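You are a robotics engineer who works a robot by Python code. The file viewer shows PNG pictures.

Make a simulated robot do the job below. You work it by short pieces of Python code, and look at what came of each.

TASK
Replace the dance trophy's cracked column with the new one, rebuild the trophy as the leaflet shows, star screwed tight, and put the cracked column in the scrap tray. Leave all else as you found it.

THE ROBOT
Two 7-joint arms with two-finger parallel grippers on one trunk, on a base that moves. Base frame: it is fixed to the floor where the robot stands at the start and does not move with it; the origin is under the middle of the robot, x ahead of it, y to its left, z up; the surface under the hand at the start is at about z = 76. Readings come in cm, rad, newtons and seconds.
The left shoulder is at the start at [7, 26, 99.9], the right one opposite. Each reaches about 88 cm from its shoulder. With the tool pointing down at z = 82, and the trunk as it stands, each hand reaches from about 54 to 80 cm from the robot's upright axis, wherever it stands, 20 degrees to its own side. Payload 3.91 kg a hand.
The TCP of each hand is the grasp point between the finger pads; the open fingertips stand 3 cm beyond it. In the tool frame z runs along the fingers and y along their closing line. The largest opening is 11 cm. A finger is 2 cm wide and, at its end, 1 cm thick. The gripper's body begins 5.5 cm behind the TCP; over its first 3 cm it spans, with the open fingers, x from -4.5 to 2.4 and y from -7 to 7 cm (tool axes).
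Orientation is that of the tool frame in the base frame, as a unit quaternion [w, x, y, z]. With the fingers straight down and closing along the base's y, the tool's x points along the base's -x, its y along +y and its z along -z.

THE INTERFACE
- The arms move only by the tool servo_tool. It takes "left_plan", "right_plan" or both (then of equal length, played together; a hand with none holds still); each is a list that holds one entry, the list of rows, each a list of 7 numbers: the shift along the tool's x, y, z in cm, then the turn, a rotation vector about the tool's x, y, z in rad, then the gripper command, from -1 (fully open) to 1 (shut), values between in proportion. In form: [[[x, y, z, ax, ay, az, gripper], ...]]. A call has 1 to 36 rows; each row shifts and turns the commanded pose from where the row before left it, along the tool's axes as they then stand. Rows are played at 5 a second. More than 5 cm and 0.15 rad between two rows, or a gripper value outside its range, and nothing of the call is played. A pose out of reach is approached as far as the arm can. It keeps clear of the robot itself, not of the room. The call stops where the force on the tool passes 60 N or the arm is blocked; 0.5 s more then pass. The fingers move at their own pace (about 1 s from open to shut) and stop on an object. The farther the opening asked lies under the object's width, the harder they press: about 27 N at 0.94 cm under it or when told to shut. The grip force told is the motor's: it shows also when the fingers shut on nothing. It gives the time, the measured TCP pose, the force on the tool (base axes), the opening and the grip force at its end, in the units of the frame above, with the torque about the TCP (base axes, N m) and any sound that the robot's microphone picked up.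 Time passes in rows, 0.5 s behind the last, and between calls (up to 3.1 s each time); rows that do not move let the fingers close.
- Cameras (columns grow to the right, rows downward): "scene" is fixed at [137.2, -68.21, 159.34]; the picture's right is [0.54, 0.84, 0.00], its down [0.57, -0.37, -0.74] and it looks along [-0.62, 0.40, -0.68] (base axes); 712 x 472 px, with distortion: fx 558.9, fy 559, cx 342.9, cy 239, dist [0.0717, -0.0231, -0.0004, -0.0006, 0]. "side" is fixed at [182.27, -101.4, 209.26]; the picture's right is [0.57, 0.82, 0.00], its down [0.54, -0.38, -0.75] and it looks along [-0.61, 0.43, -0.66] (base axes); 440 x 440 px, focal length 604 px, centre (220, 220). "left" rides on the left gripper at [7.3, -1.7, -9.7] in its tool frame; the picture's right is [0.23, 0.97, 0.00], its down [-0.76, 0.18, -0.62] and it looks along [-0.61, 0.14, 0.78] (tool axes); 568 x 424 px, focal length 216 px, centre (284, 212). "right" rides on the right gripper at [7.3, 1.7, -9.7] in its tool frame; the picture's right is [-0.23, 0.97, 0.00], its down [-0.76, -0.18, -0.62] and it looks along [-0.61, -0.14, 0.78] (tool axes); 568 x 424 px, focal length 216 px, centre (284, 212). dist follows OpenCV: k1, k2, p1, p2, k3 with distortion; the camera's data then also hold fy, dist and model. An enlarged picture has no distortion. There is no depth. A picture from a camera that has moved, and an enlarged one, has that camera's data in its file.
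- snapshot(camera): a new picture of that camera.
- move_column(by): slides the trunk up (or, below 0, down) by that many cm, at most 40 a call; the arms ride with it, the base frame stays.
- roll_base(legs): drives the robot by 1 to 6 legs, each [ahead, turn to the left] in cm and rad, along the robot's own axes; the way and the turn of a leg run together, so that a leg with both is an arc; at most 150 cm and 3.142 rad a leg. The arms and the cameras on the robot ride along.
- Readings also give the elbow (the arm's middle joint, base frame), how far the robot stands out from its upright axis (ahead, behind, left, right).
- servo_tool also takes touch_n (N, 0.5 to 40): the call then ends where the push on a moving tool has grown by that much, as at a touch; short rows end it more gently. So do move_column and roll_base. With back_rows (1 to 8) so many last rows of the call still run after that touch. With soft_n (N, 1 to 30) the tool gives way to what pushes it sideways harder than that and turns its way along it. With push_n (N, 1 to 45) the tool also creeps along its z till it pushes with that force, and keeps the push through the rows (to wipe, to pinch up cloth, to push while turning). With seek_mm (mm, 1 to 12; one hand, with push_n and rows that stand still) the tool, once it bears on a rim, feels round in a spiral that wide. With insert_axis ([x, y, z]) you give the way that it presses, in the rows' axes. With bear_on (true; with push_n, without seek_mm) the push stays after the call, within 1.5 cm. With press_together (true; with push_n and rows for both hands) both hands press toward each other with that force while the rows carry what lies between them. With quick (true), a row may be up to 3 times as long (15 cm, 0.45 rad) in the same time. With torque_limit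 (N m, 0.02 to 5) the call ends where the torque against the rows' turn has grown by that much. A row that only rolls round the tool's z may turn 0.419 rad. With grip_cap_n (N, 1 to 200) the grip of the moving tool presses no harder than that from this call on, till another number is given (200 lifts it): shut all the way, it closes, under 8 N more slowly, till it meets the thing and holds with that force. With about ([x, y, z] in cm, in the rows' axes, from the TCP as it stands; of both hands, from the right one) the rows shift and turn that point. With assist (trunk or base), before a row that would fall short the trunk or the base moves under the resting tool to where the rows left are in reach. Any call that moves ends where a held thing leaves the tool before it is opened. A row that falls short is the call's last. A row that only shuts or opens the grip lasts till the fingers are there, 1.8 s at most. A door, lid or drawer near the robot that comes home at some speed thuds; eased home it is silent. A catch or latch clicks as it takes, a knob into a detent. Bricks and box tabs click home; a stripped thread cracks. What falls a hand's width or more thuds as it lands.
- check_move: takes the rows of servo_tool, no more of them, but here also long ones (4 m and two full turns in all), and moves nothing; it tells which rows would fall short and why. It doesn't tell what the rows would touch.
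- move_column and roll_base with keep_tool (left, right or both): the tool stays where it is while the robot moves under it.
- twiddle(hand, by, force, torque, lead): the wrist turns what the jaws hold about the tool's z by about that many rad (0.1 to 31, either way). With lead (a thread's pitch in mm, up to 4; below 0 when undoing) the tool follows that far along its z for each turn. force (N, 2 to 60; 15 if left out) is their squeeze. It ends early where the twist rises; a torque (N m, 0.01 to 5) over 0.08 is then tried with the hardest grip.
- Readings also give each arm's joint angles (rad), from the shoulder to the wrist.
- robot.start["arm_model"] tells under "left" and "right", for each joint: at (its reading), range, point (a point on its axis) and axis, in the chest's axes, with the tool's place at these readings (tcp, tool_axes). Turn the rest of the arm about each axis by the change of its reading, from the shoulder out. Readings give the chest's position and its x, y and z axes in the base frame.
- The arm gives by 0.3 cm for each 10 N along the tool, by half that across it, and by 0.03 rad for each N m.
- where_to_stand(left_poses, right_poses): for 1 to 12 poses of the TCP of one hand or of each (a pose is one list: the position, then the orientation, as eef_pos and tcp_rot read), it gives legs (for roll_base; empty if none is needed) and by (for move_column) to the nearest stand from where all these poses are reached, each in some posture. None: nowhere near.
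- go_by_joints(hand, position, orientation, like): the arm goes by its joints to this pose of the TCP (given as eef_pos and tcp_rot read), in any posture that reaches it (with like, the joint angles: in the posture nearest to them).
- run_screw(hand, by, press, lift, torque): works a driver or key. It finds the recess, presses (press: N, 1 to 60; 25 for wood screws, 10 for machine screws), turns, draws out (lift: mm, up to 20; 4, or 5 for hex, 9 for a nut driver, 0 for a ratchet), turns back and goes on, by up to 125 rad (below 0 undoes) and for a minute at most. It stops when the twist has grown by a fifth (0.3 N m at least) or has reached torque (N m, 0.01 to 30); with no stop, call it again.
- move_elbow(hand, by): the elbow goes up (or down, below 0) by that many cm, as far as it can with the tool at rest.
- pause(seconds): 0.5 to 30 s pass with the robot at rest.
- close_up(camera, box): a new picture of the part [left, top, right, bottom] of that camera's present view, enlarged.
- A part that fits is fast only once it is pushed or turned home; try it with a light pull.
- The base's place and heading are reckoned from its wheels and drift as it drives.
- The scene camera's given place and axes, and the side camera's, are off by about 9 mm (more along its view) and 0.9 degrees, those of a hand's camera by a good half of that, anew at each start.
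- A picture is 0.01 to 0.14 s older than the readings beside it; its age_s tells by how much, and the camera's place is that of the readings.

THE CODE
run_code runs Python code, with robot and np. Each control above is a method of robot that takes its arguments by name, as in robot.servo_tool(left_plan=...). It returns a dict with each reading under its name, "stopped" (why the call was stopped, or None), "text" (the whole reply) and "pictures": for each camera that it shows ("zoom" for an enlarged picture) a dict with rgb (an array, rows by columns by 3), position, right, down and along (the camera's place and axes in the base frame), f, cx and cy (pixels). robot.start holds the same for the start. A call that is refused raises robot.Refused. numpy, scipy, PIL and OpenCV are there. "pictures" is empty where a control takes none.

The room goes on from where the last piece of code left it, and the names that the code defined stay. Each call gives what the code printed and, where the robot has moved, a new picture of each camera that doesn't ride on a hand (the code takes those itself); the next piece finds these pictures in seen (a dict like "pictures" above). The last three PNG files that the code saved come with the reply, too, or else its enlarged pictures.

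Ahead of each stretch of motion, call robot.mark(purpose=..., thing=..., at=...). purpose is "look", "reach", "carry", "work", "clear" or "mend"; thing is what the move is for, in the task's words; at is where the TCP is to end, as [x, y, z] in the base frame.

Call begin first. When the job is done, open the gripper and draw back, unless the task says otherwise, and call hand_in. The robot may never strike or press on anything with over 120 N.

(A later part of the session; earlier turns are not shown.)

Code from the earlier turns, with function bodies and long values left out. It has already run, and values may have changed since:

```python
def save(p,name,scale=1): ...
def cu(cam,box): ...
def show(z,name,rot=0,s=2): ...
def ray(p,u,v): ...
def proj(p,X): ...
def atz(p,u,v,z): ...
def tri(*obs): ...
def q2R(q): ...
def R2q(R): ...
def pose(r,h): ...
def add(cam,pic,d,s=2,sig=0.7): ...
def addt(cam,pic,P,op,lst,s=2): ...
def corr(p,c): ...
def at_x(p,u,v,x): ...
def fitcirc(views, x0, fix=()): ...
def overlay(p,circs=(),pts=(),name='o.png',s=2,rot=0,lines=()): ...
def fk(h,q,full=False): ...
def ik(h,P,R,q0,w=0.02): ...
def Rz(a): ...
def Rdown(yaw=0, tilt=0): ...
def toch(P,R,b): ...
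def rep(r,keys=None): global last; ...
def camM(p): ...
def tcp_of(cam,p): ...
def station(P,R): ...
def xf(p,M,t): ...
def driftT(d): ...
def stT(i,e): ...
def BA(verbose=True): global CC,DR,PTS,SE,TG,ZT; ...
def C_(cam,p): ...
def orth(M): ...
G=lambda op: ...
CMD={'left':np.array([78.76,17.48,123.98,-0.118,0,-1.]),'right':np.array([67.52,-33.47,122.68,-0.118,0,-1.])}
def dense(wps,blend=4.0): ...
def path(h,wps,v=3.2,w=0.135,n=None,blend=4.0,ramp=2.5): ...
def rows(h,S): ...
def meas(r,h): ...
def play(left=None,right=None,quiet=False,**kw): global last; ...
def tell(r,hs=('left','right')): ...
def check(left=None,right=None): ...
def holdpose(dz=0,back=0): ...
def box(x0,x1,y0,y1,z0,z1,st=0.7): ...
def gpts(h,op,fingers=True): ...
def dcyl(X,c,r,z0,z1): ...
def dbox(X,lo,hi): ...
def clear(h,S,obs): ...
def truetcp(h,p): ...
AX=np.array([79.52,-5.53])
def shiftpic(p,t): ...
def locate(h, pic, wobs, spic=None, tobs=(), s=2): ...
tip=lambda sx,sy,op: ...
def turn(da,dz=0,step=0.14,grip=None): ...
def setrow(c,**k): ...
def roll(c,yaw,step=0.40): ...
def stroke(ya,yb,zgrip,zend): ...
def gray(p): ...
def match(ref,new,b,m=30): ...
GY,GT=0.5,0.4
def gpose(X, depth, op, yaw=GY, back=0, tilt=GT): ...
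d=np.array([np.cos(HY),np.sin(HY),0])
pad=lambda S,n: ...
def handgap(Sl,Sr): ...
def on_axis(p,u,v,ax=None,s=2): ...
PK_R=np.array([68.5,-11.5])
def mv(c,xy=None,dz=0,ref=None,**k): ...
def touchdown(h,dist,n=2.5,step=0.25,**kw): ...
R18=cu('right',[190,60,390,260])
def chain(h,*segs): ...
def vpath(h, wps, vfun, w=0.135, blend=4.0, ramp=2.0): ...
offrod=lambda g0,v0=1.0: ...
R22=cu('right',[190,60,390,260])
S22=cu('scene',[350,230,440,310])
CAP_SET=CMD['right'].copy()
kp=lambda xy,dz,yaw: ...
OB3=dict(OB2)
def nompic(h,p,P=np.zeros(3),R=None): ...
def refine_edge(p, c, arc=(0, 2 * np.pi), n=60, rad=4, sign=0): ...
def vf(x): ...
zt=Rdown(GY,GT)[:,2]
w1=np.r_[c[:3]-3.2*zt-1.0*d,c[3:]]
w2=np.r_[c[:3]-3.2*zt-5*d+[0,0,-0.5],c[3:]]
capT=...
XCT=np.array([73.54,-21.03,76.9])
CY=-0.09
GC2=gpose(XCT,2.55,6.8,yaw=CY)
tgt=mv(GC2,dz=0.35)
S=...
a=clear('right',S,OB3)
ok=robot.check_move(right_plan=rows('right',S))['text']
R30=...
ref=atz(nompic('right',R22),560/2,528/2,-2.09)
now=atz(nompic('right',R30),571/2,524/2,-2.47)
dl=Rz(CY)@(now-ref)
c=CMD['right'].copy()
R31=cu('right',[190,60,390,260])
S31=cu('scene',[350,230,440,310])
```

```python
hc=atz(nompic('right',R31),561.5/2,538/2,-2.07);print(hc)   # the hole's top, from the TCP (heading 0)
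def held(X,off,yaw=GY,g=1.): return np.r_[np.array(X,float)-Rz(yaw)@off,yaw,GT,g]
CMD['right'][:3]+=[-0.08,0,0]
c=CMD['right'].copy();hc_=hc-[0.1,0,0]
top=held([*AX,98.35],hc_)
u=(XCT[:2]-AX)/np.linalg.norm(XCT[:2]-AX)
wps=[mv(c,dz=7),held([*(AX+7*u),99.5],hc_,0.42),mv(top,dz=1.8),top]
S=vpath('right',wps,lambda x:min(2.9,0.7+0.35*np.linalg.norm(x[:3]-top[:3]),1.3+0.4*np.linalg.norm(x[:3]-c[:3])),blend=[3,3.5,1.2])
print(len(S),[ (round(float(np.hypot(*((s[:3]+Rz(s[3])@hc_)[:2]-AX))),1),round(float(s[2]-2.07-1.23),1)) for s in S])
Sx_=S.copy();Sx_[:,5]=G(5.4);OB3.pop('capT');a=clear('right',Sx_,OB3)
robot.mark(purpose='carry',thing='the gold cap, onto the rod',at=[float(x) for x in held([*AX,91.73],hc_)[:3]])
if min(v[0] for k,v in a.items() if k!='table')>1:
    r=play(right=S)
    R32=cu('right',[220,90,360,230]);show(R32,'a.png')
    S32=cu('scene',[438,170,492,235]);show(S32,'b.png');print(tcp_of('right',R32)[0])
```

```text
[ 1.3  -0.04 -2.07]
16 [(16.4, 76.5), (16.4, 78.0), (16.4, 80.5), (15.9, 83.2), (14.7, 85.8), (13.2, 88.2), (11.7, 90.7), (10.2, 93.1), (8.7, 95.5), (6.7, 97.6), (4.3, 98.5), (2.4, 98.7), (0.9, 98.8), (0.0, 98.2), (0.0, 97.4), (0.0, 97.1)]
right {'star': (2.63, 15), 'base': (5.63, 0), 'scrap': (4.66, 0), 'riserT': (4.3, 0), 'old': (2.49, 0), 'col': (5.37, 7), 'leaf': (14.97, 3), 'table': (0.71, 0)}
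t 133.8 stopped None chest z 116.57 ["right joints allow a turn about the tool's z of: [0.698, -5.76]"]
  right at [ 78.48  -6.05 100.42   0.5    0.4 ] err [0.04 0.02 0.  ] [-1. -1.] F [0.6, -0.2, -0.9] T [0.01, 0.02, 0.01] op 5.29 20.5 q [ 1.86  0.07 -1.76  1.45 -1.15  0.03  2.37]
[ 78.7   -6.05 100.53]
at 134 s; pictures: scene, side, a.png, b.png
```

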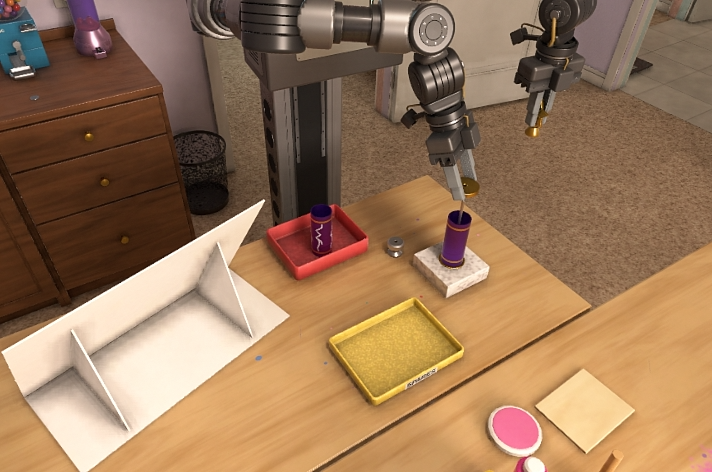

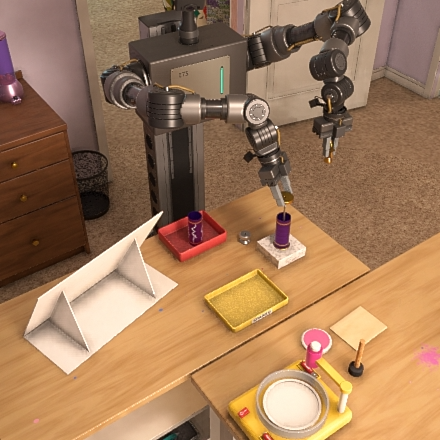

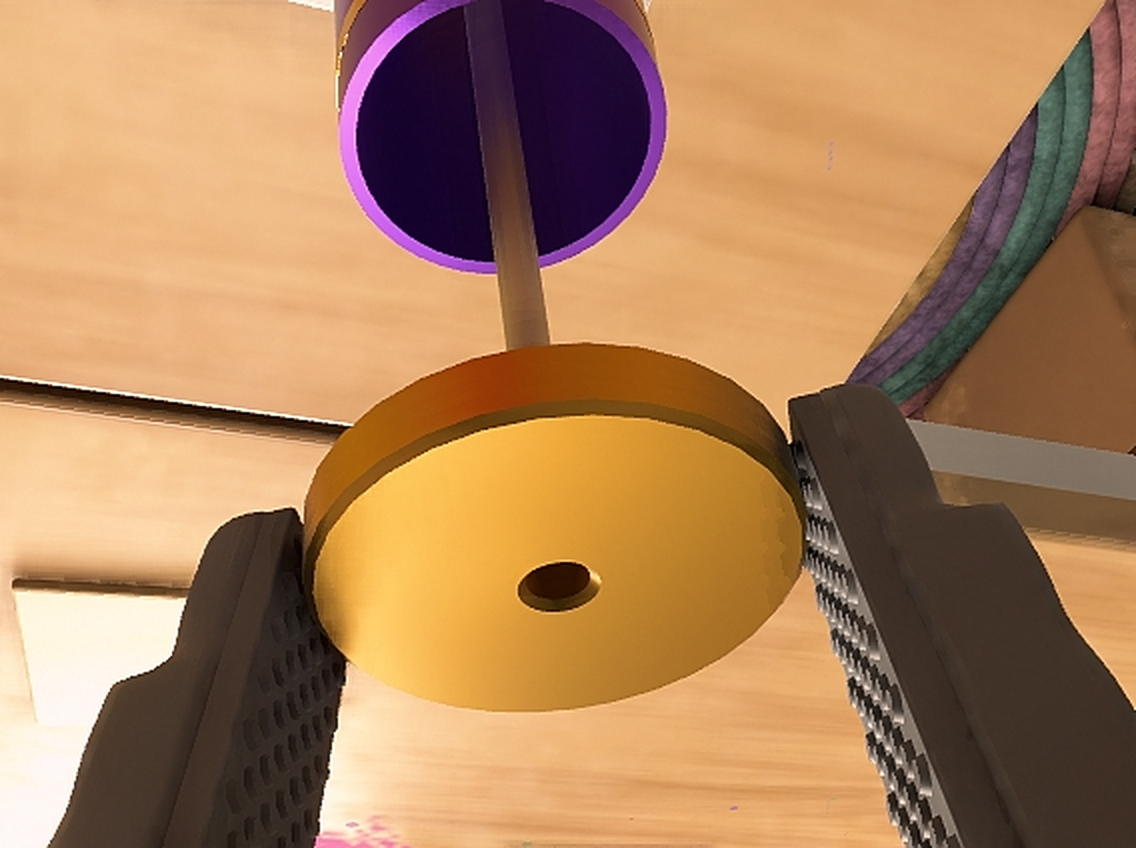

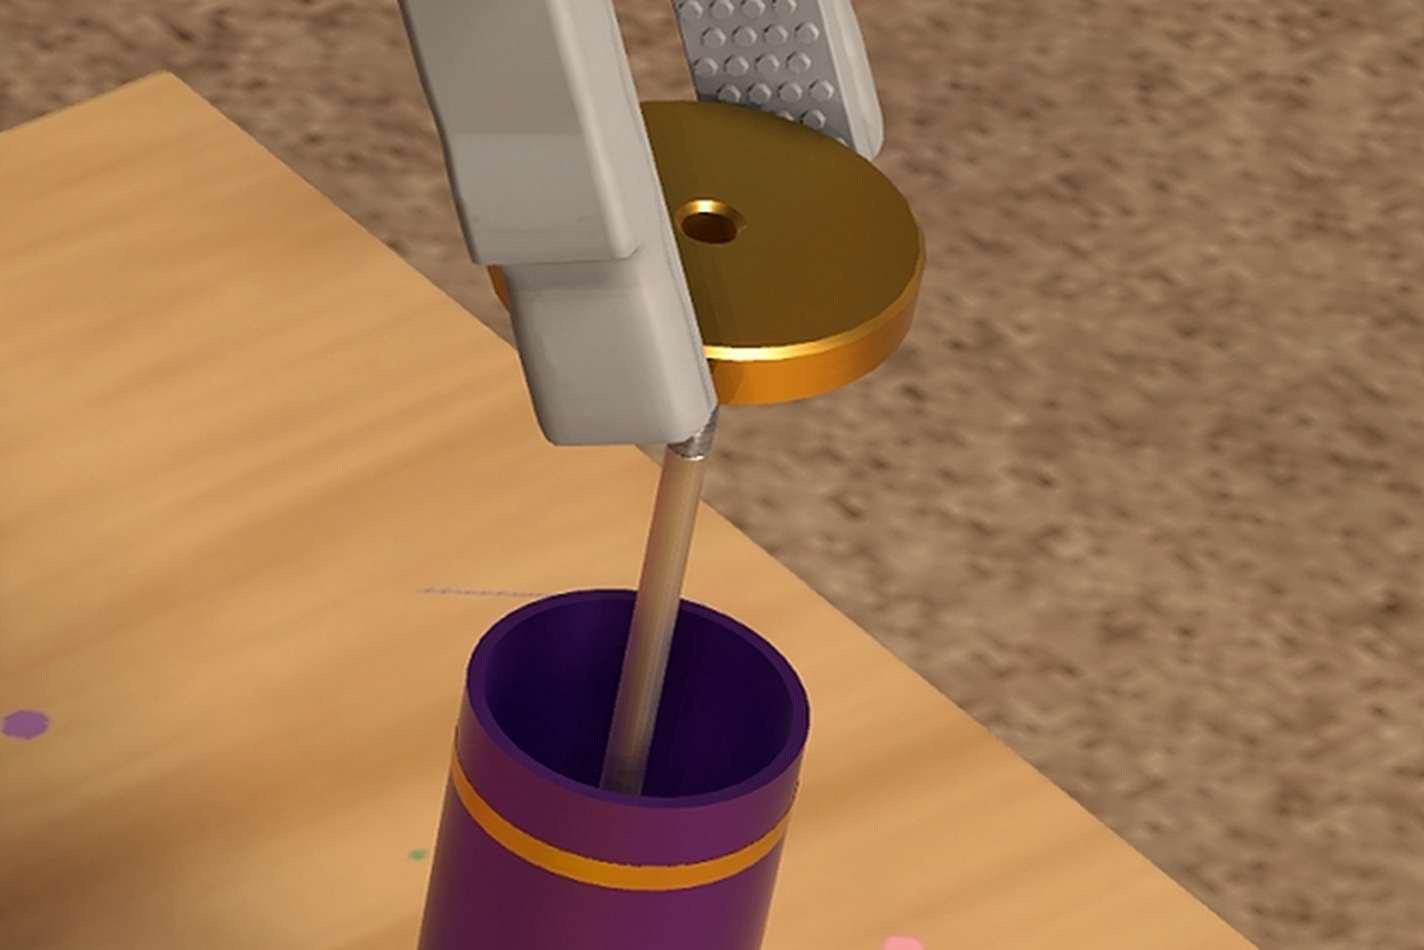

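```python
def align(views,X):
    # views: (picture, [rod points], hole point); X: the hole's rough place. Gives the level shift that puts the hole on the rod's line.
    A=[];b=[]
    for p,rod,hole in views:
        o,d1=ray(p,rod[0][0]/2,rod[0][1]/2);_,d2=ray(p,rod[1][0]/2,rod[1][1]/2);_,dh=ray(p,hole[0]/2,hole[1]/2)
        n1=np.cross(d1,d2);n1/=np.linalg.norm(n1);n2=np.cross(d2,[0,0,1]);n2/=np.linalg.norm(n2)
        if n1@n2<0:n2=-n2
        H=dh*np.linalg.norm(np.array(X)-o);print('  off',round(n1@H,3),round(n2@H,3),n2)
        A.append(n2[:2]);b.append(-(n1@H+n2@H)/2)
    return np.linalg.lstsq(np.array(A),np.array(b),rcond=None)[0]
dl=align([(C_('scene',S32),[(622,780),(686,455)],(710,222)),(C_('right',R32),[(483,5),(527,345)],(559.5,586))],[*AX,98.35]);print(dl)
c=CMD['right'].copy();c[:2]+=dl
r=play(right=[mv(c,dz=-0.15),mv(c,dz=-0.35)])
R33=cu('right',[220,90,360,230]);show(R33,'a.png')
S33=cu('scene',[438,170,492,235]);show(S33,'b.png')
```

```text
off -0.266 -0.268 [ 0.74  0.67 -0.  ]
  off -0.014 -0.002 [ 0.38 -0.92  0.  ]
[0.27 0.1 ]
t 134.5 stopped None chest z 116.57 ["right joints allow a turn about the tool's z of: [0.698, -5.76]"]
  right at [ 78.75  -5.85 100.07   0.5    0.4 ] err [0.04 0.12 0.  ] [-1. -3.] F [-0.4, -0.8, -0.7] T [-0.01, -0.01, 0.01] op 5.29 20.8 q [ 1.85  0.06 -1.77  1.43 -1.15  0.03  2.37]
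at 134 s; pictures: scene, side, a.png, b.png
```

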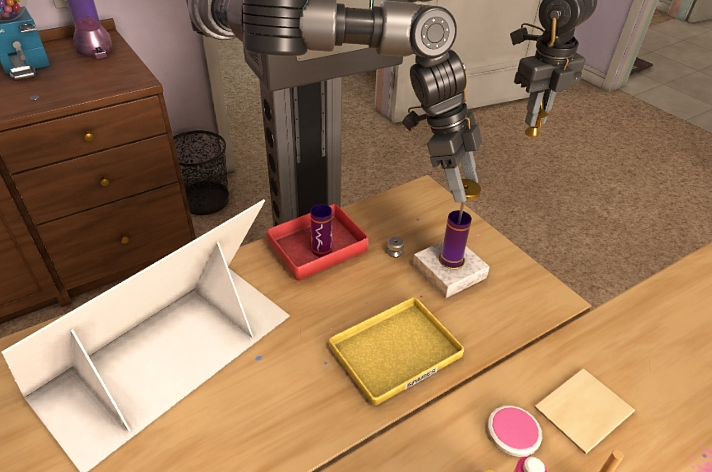

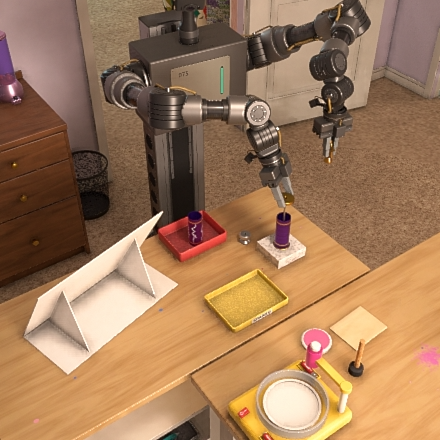

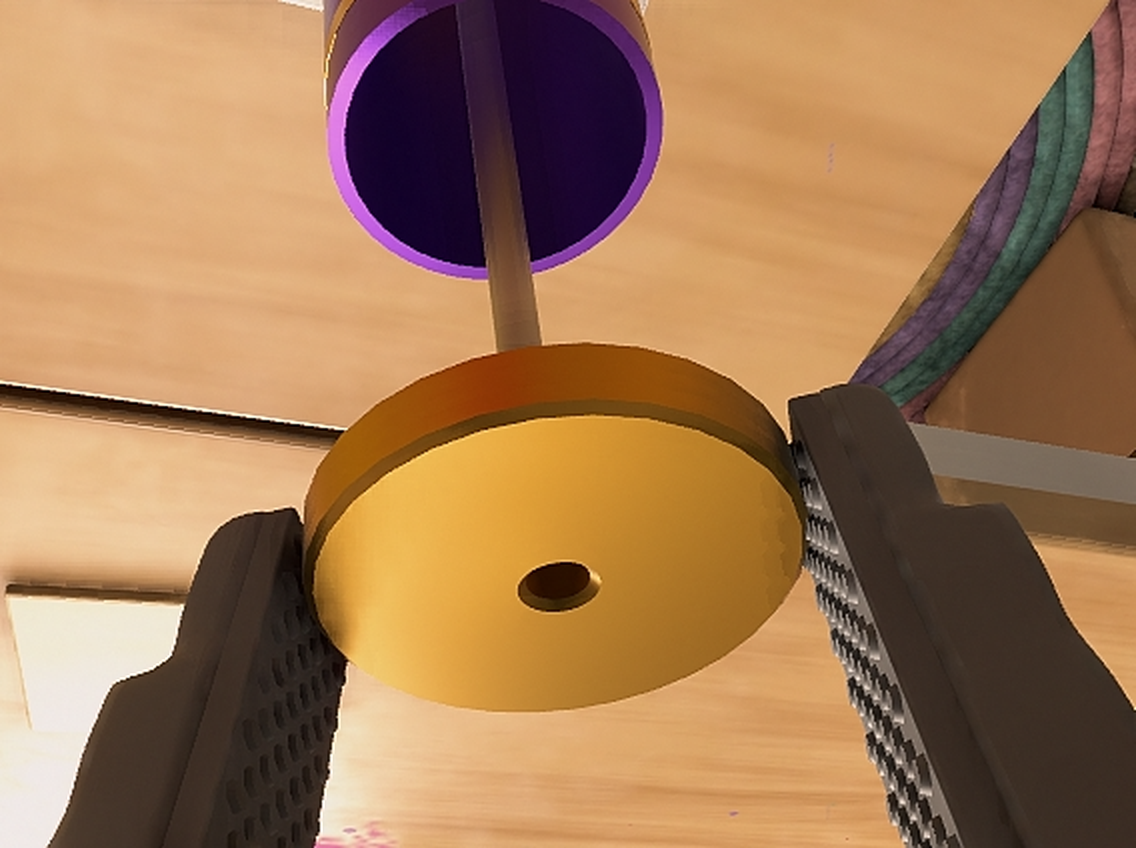

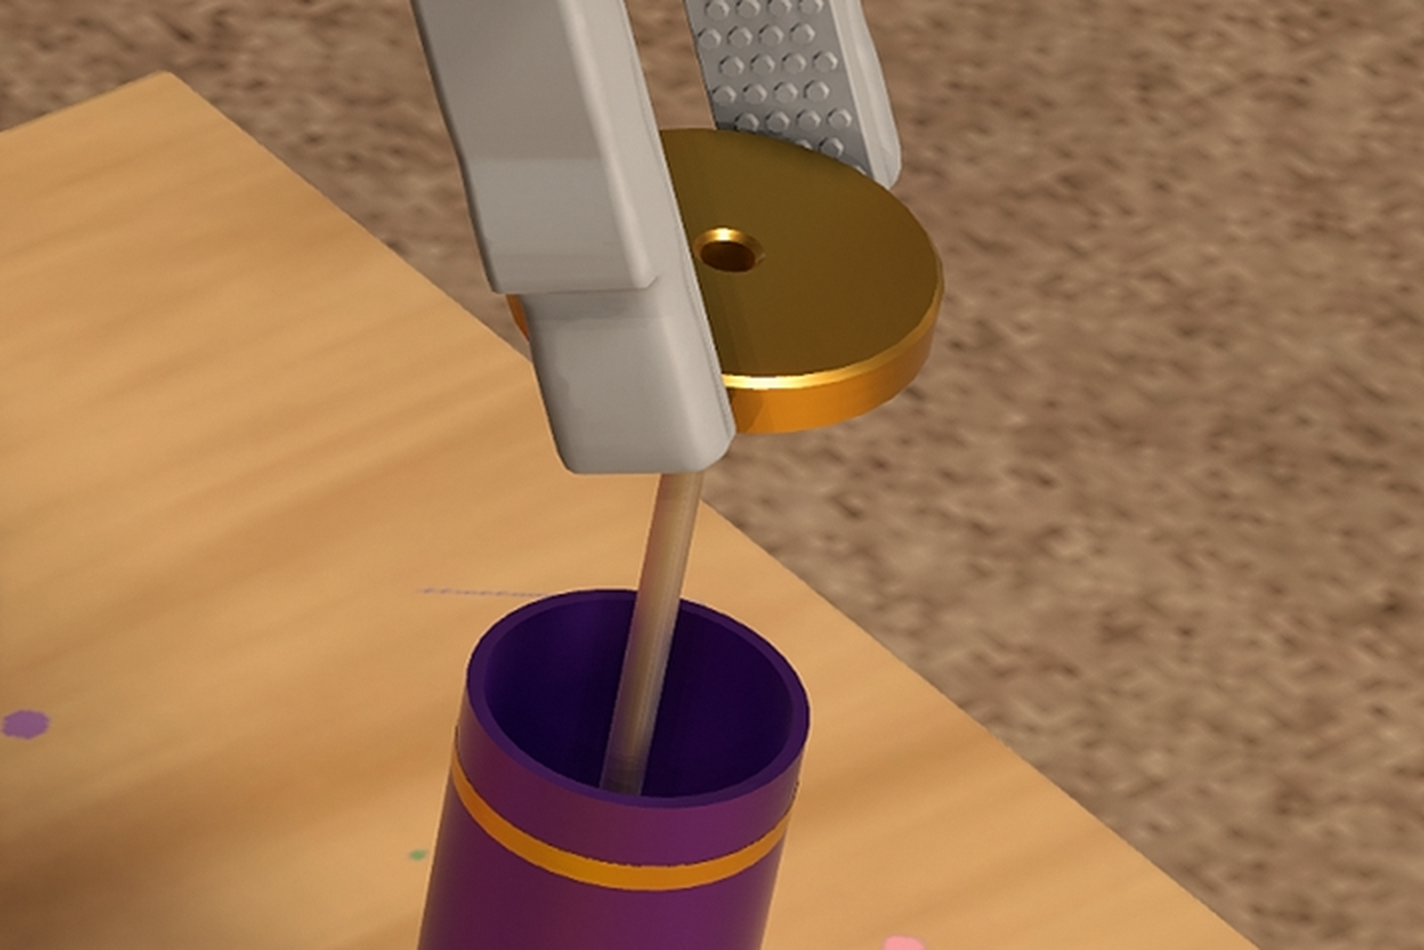

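```python
dl=align([(C_('scene',S33),[(622,780),(686,455)],(728,250)),(C_('right',R33),[(475,5),(518,347)],(559.5,586))],[*AX,98.0]);print(dl)
c=CMD['right'].copy();c[:2]+=dl*0.9
zs=np.r_[0.1,0.35,0.65,1.0,np.arange(1.5,5.6,0.5),5.8,6.1,6.35,6.6,6.85]
r=play(right=[mv(c,dz=-z) for z in zs],touch_n=5)
if r['stopped']: CMD['right'][2]=meas(r,'right')[2]
R34=cu('right',[190,60,390,260]);show(R34,'a.png')
S34=cu('scene',[425,155,500,245]);show(S34,'b.png');print(tcp_of('right',R34)[0])
```

```text
off 0.02 0.018 [ 0.74  0.67 -0.  ]
  off -0.123 -0.112 [ 0.37 -0.93  0.  ]
[ 0.06 -0.1 ]
t 138.8 stopped stopped in row 18 (right hand): the force on the tool changed by as much as was asked; the commanded pose now lies on the row's line, as far along as the tool got chest z 116.52 ["right joints allow a turn about the tool's z of: [0.873, -5.76]", "stopped in row 18 (right hand): the force on the tool changed by as much as was asked; the commanded pose now lies on the row's line, as far along as the tool got"]
  right at [78.75 -5.91 93.59  0.5   0.4 ] err [-0.02  0.15  0.37] [-1. -1.] F [1.0, -0.3, 0.5] T [-0.01, 0.0, -0.02] op 5.29 20.2 q [ 1.75  0.06 -1.82  1.44 -1.07 -0.07  2.35]
[78.7  -5.89 93.64]
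at 139 s; pictures: scene, side, a.png, b.png
```

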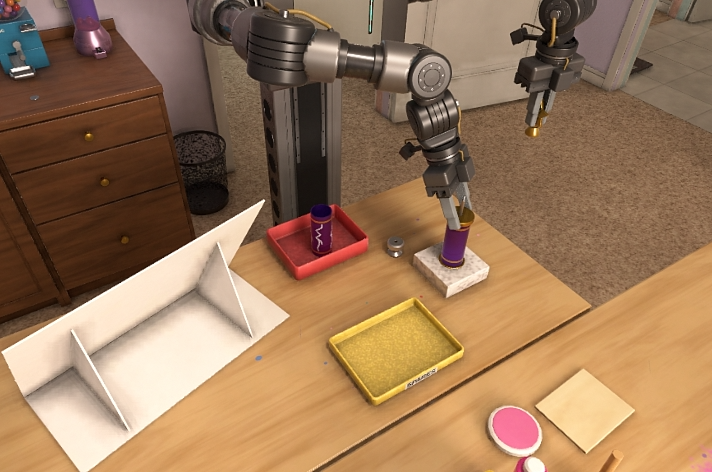

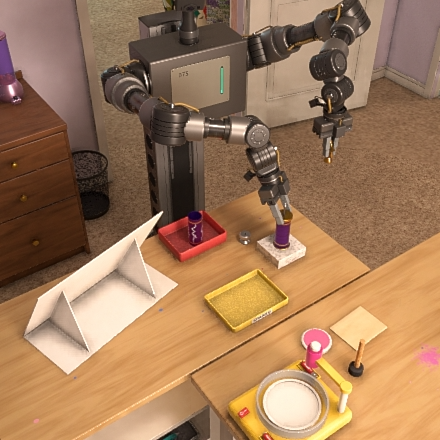

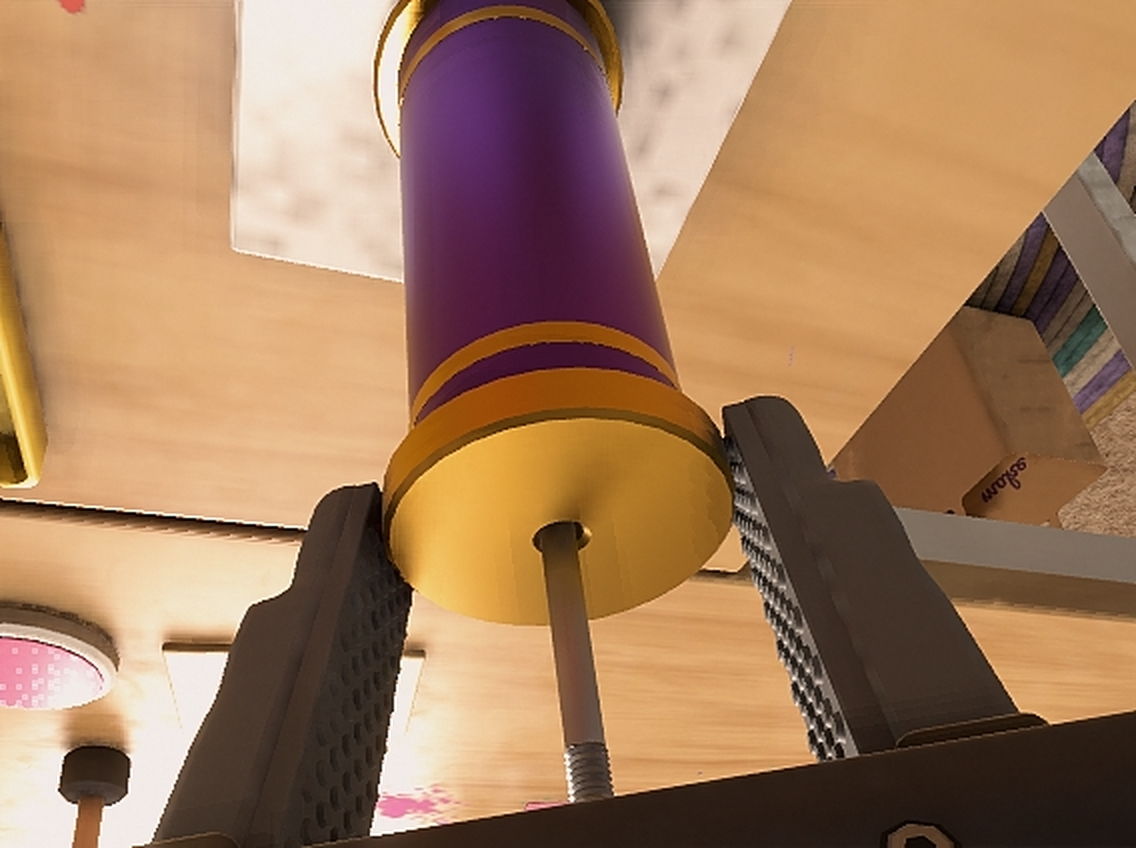

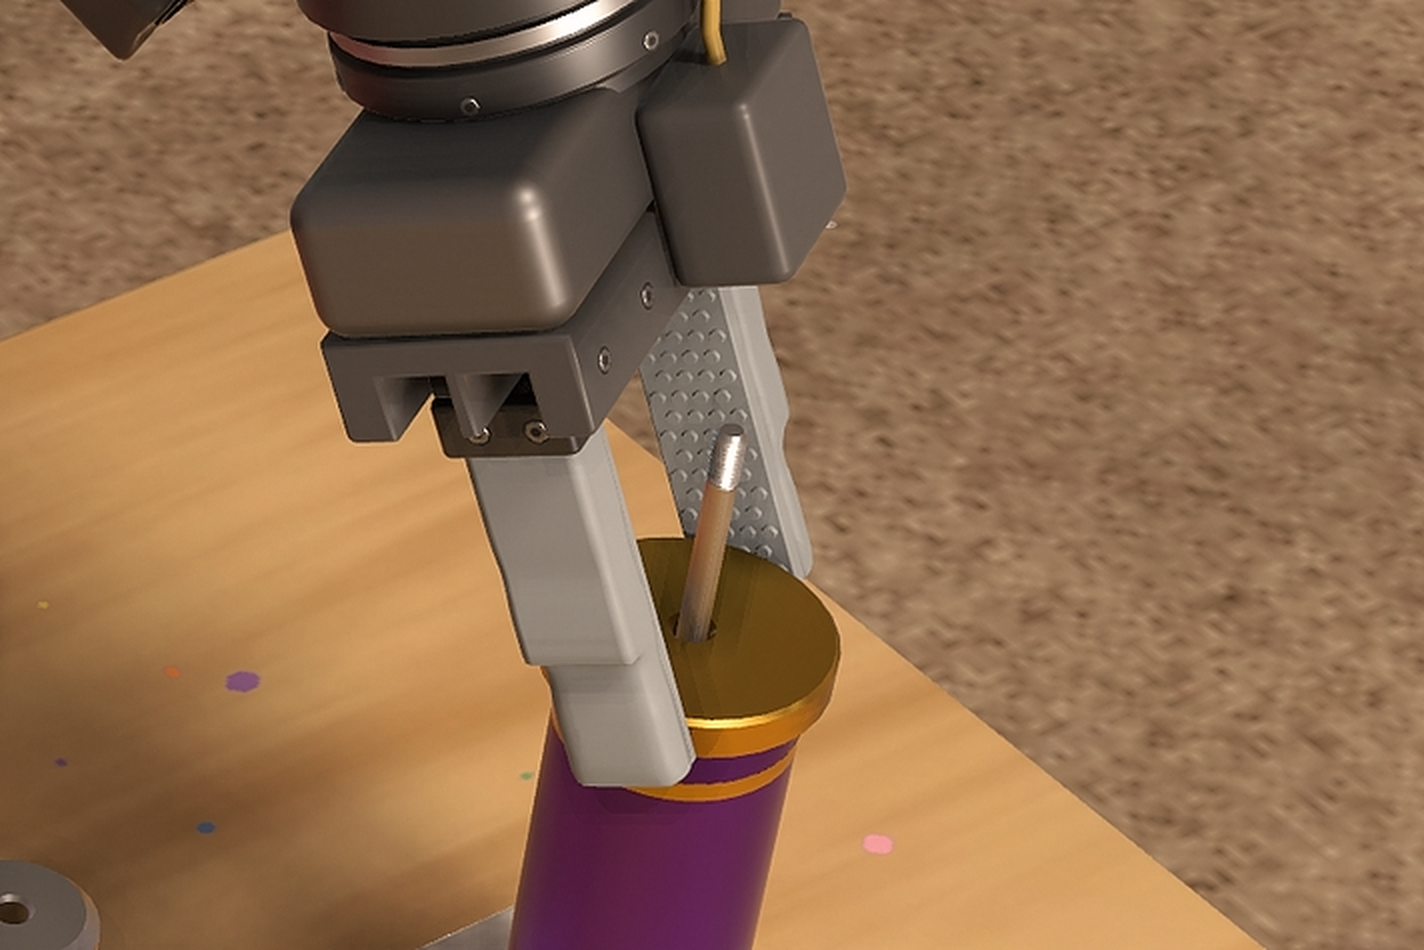

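```python
CMD['right'][:3]+=[0,0.1,0.03]
c=setrow(CMD['right'],g=G(7.0))
robot.mark(purpose='clear',thing='the gold cap',at=[float(x) for x in c[:3]-2*zt-4*d])
r=play(right=[c],quiet=True)
tgt=np.array([68.1,-11.88,80.36,GY,GT,G(5.4)])
w1=np.r_[c[:3]-1.8*zt-1.0*d,c[3:]];w2=np.r_[c[:3]-1.8*zt-7*d+[0,0,-1],c[3:]]
S=vpath('right',[w1,w2,mv(tgt,dz=6,g=G(5.8)),tgt],lambda x:min(2.8,0.8+0.35*np.linalg.norm(x[:3]-tgt[:3]),1.3+0.3*np.linalg.norm(x[:3]-c[:3])),blend=[1.0,3,3.0])
OB3['cap']=(AX,2.72,91,91.75);OB3['riserT']=(PK_R+[0.2,-.05],1.8,76,79.5);a=clear('right',S,OB3);print(len(S))
robot.mark(purpose='reach',thing='the silver riser',at=[float(x) for x in tgt[:3]])
if min(v[0] for k,v in a.items() if k!='table')>0.5:
    r=play(right=S)
    R35=cu('right',[190,60,390,260]);show(R35,'a.png')
    S35=cu('scene',[340,200,430,290]);show(S35,'b.png',0,1.5);print(tcp_of('right',R35)[0],match(R18,R35,(232,255,332,312),20))
```

```text
right {'star': (3.19, 1), 'base': (3.57, 12), 'scrap': (3.6, 12), 'riserT': (0.9, 12), 'old': (4.64, 12), 'col': (1.22, 0), 'cap': (0.77, 0), 'leaf': (20.76, 12), 'table': (1.31, 12)}
13
t 142.7 stopped None chest z 116.74 ["right joints allow a turn about the tool's z of: [0.698, -5.585]"]
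  right at [ 68.28 -12.02  80.33   0.5    0.4 ] err [ 0.18 -0.14 -0.03] [ 2. -4.] F [0.6, -0.2, -0.9] T [0.0, -0.04, -0.02] op 5.38 0.0 q [ 1.51  0.27 -1.92  1.84 -0.98 -0.46  2.43]
[ 68.22 -12.12  80.32] (array([ 1.81, -1.88], dtype=float32), 0.9468450546264648)
at 143 s; pictures: scene, side, a.png, b.png
```

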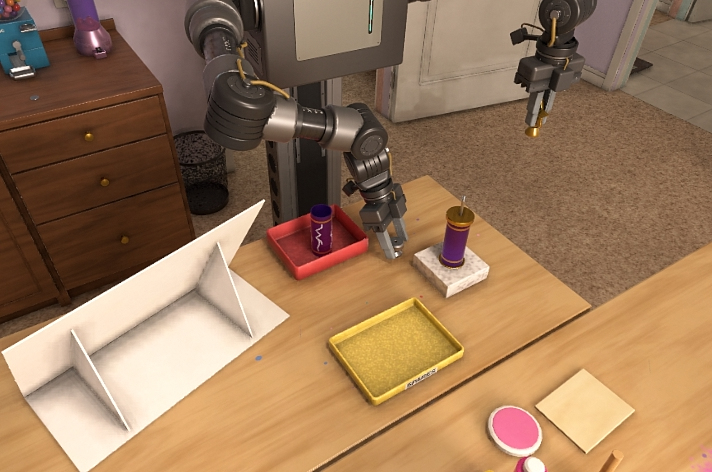

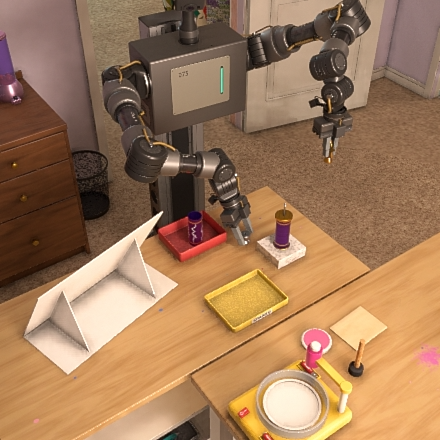

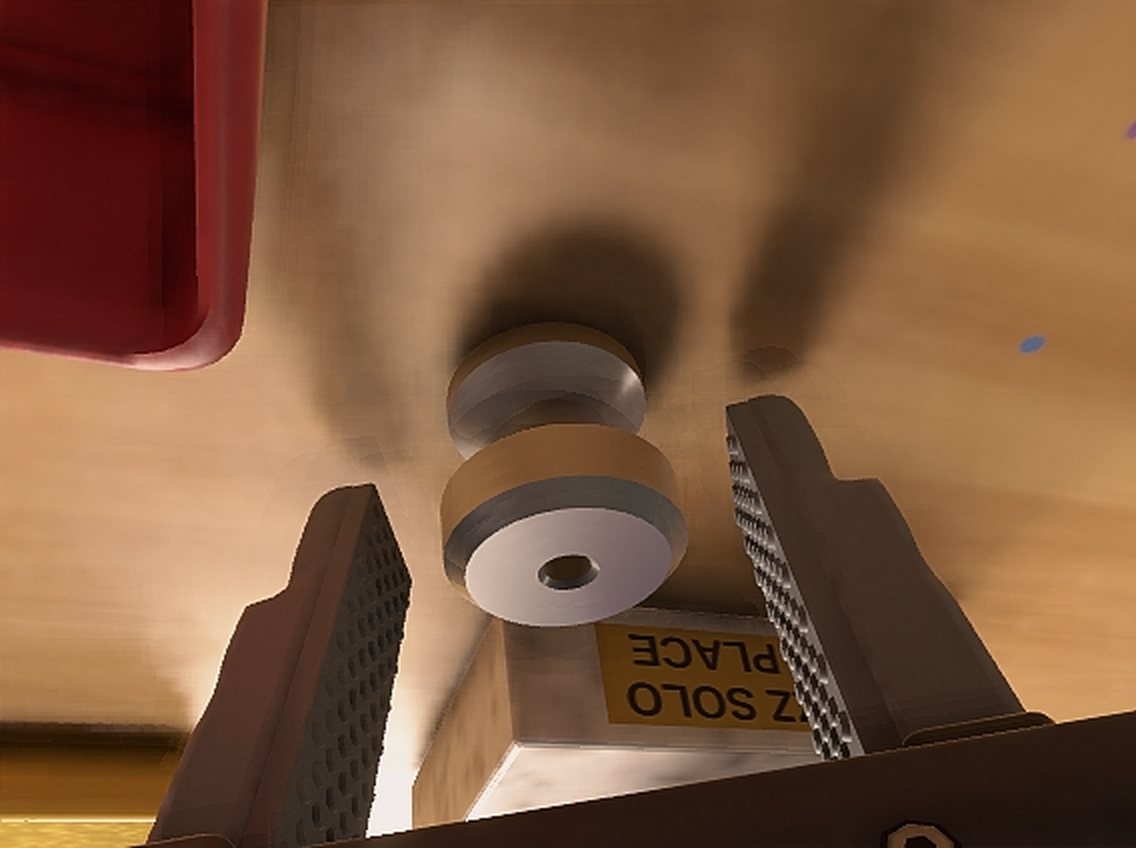

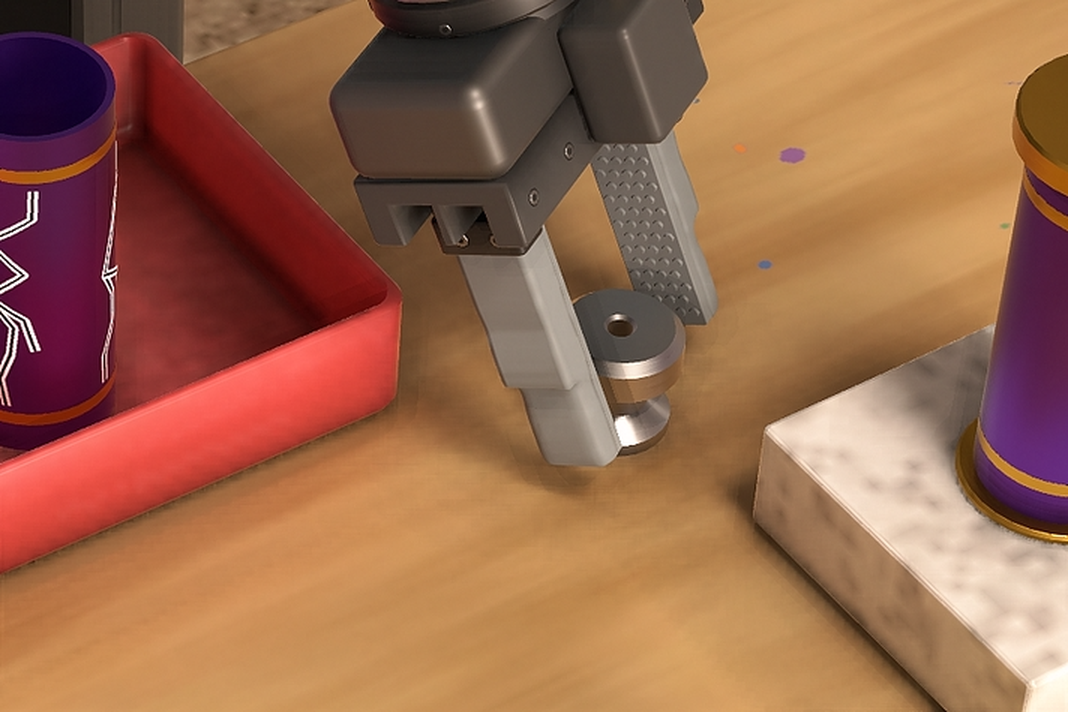

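```python
r=play(right=[setrow(CMD['right'],g=G(4.4))]+[setrow(CMD['right'],g=1.)]*3)
R36=cu('right',[190,60,390,260]);print(match(R18,R36,(232,255,332,312),20))
c=CMD['right'].copy()
top=np.array([79.08,-5.82,101.45,GY,GT,1.])
u=(c[:2]-top[:2])/np.linalg.norm(c[:2]-top[:2])
wps=[mv(c,dz=7),np.r_[top[:2]+7*u,102.5,GY,GT,1],mv(top,dz=1.8),top]
S=vpath('right',wps,lambda x:min(2.9,0.7+0.35*np.linalg.norm(x[:3]-top[:3]),1.3+0.4*np.linalg.norm(x[:3]-c[:3])),blend=[3,3.5,1.2])
print(len(S),[ (round(float(np.hypot(*(s[:2]-top[:2]))),1),round(float(s[2]-96.1+91.73),1)) for s in S])
Sx_=S.copy();Sx_[:,5]=G(3.5);OB3.pop('riserT');a=clear('right',Sx_,OB3)
robot.mark(purpose='carry',thing='the silver riser, onto the rod',at=[79.08,-5.82,96.1])
if min(v[0] for k,v in a.items() if k!='table')>1 and 3.1<r['right_opening']<3.7:
    r=play(right=S)
    R37=cu('right',[220,90,360,230]);show(R37,'a.png')
    S37=cu('scene',[438,160,492,225]);show(S37,'b.png');print(tcp_of('right',R37)[0])
```

```text
t 144.6 stopped None chest z 116.74 ["right joints allow a turn about the tool's z of: [0.698, -5.585]"]
  right at [ 68.26 -11.88  80.29   0.5    0.4 ] err [ 0.16  0.   -0.07] [ 1. -1.] F [0.2, 0.0, 0.7] T [0.01, 0.0, 0.0] op 3.34 20.7 q [ 1.51  0.26 -1.92  1.84 -0.98 -0.47  2.43]
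(array([-0.8, -0.2], dtype=float32), 0.9498156905174255)
16 [(12.5, 76.5), (12.5, 77.9), (12.5, 80.3), (12.3, 83.0), (11.6, 85.6), (10.7, 88.1), (9.7, 90.7), (8.8, 93.2), (7.8, 95.7), (6.0, 97.7), (3.9, 98.5), (2.1, 98.7), (0.8, 98.8), (0.0, 98.1), (0.0, 97.3), (0.0, 97.1)]
right {'star': (2.38, 15), 'base': (3.52, 0), 'scrap': (3.78, 0), 'old': (4.88, 0), 'col': (6.28, 6), 'cap': (5.69, 6), 'leaf': (20.79, 4), 'table': (1.8, 0)}
t 148.2 stopped None chest z 116.7 ["right joints allow a turn about the tool's z of: [0.698, -5.76]"]
  right at [ 79.19  -5.92 101.33   0.5    0.4 ] err [ 0.11 -0.1  -0.12] [ 1. -1.] F [0.0, 0.3, -0.3] T [-0.01, 0.04, 0.04] op 3.34 21.6 q [ 1.87  0.06 -1.76  1.41 -1.16  0.05  2.35]
[ 79.04  -6.01 101.4 ]
at 148 s; pictures: scene, side, a.png, b.png
```

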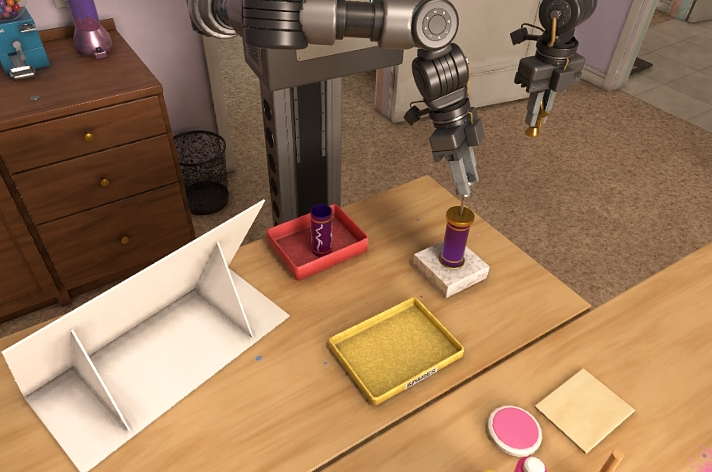

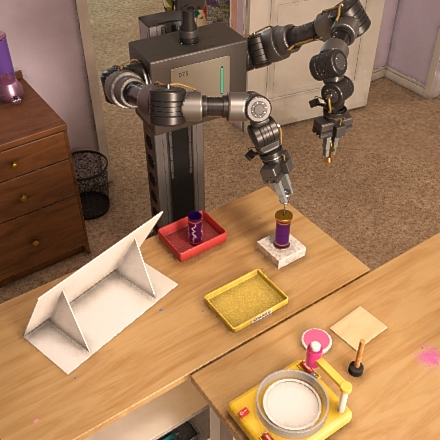

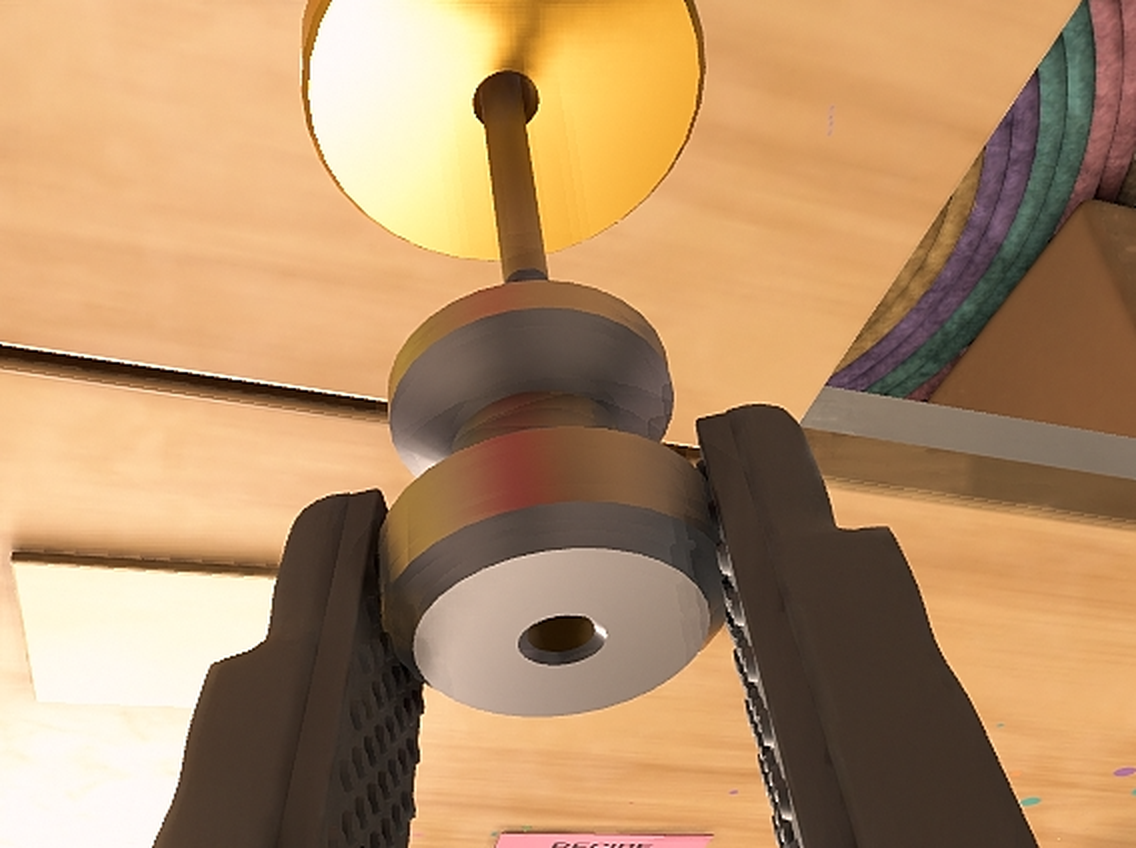

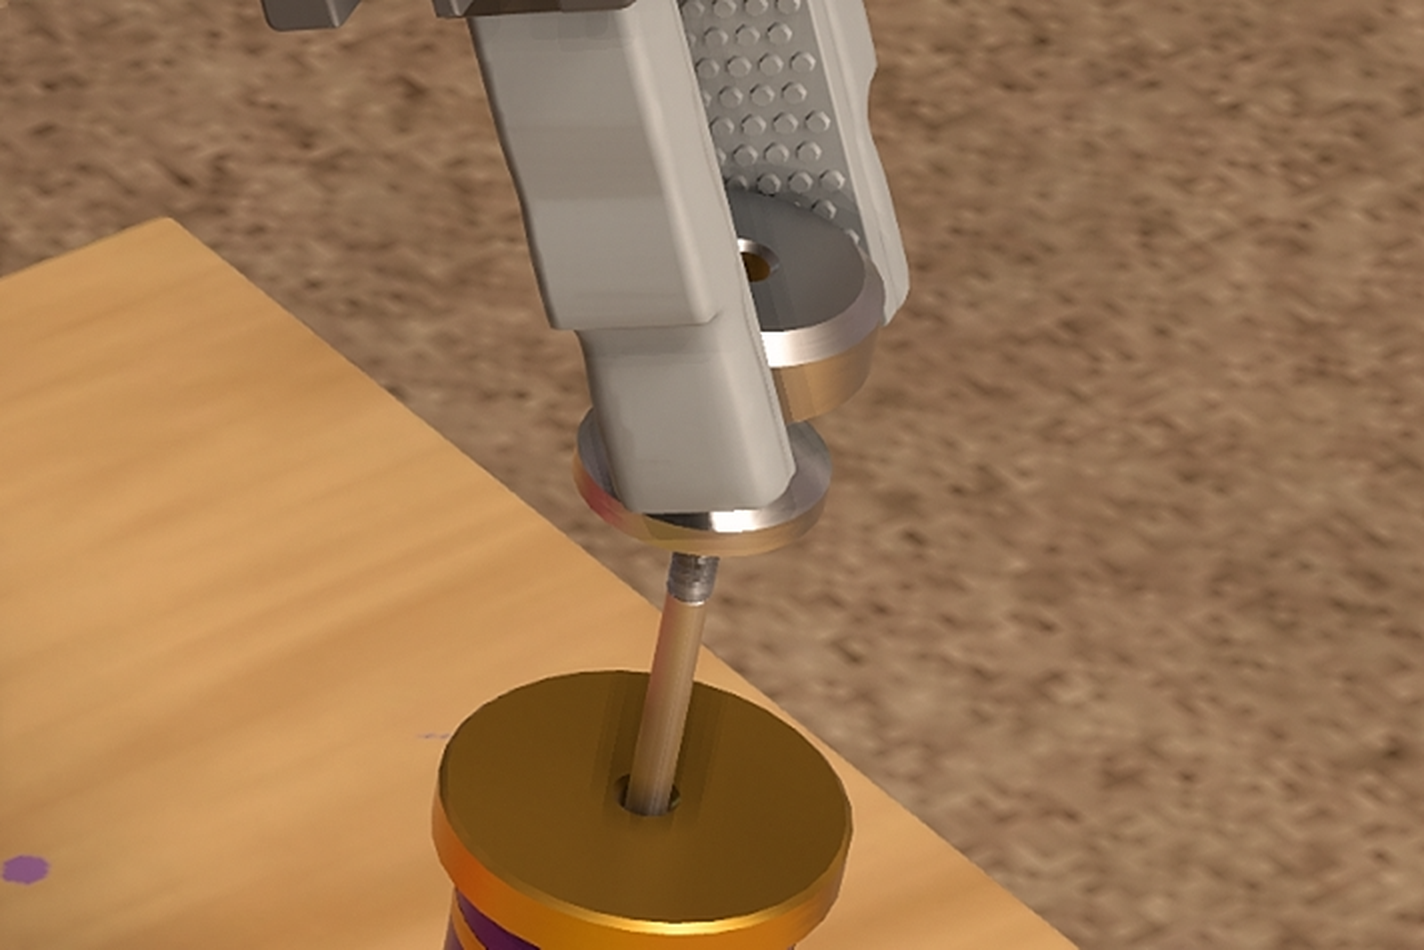

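```python
dl=align([(C_('scene',S37),[(649,800),(686,600)],(704.5,462)),(C_('right',R37),[(506,110),(525,275)],(531,397))],[*AX,97.5]);print(dl)
c=CMD['right'].copy();c[:2]+=dl*0.75
zs=np.r_[0.1,0.3,0.6,0.9,1.25,np.arange(1.7,4.6,0.5),4.6,4.9,5.15,5.4,5.65,5.9]
r=play(right=[mv(c,dz=-z) for z in zs],touch_n=5)
if r['stopped']: CMD['right'][2]=meas(r,'right')[2]
R38=cu('right',[190,60,390,260]);show(R38,'a.png')
S38=cu('scene',[425,155,500,245]);show(S38,'b.png');print(tcp_of('right',R38)[0])
```

```text
off -0.086 -0.107 [ 0.74  0.67 -0.  ]
  off 0.09 0.119 [ 0.39 -0.92  0.  ]
[0.02 0.12]
t 152.2 stopped stopped in row 17 (right hand): the force on the tool changed by as much as was asked; the commanded pose now lies on the row's line, as far along as the tool got chest z 116.66 ["right joints allow a turn about the tool's z of: [0.873, -5.76]", "stopped in row 17 (right hand): the force on the tool changed by as much as was asked; the commanded pose now lies on the row's line, as far along as the tool got"]
  right at [79.11 -5.69 95.93  0.5   0.4 ] err [0.01 0.04 0.38] [ 1. -1.] F [-0.9, -0.9, 0.4] T [0.01, 0.01, 0.01] op 3.3 20.1 q [ 1.79  0.05 -1.8   1.41 -1.1  -0.03  2.34]
[79.09 -5.88 96.06]
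at 152 s; pictures: scene, side, a.png, b.png
```

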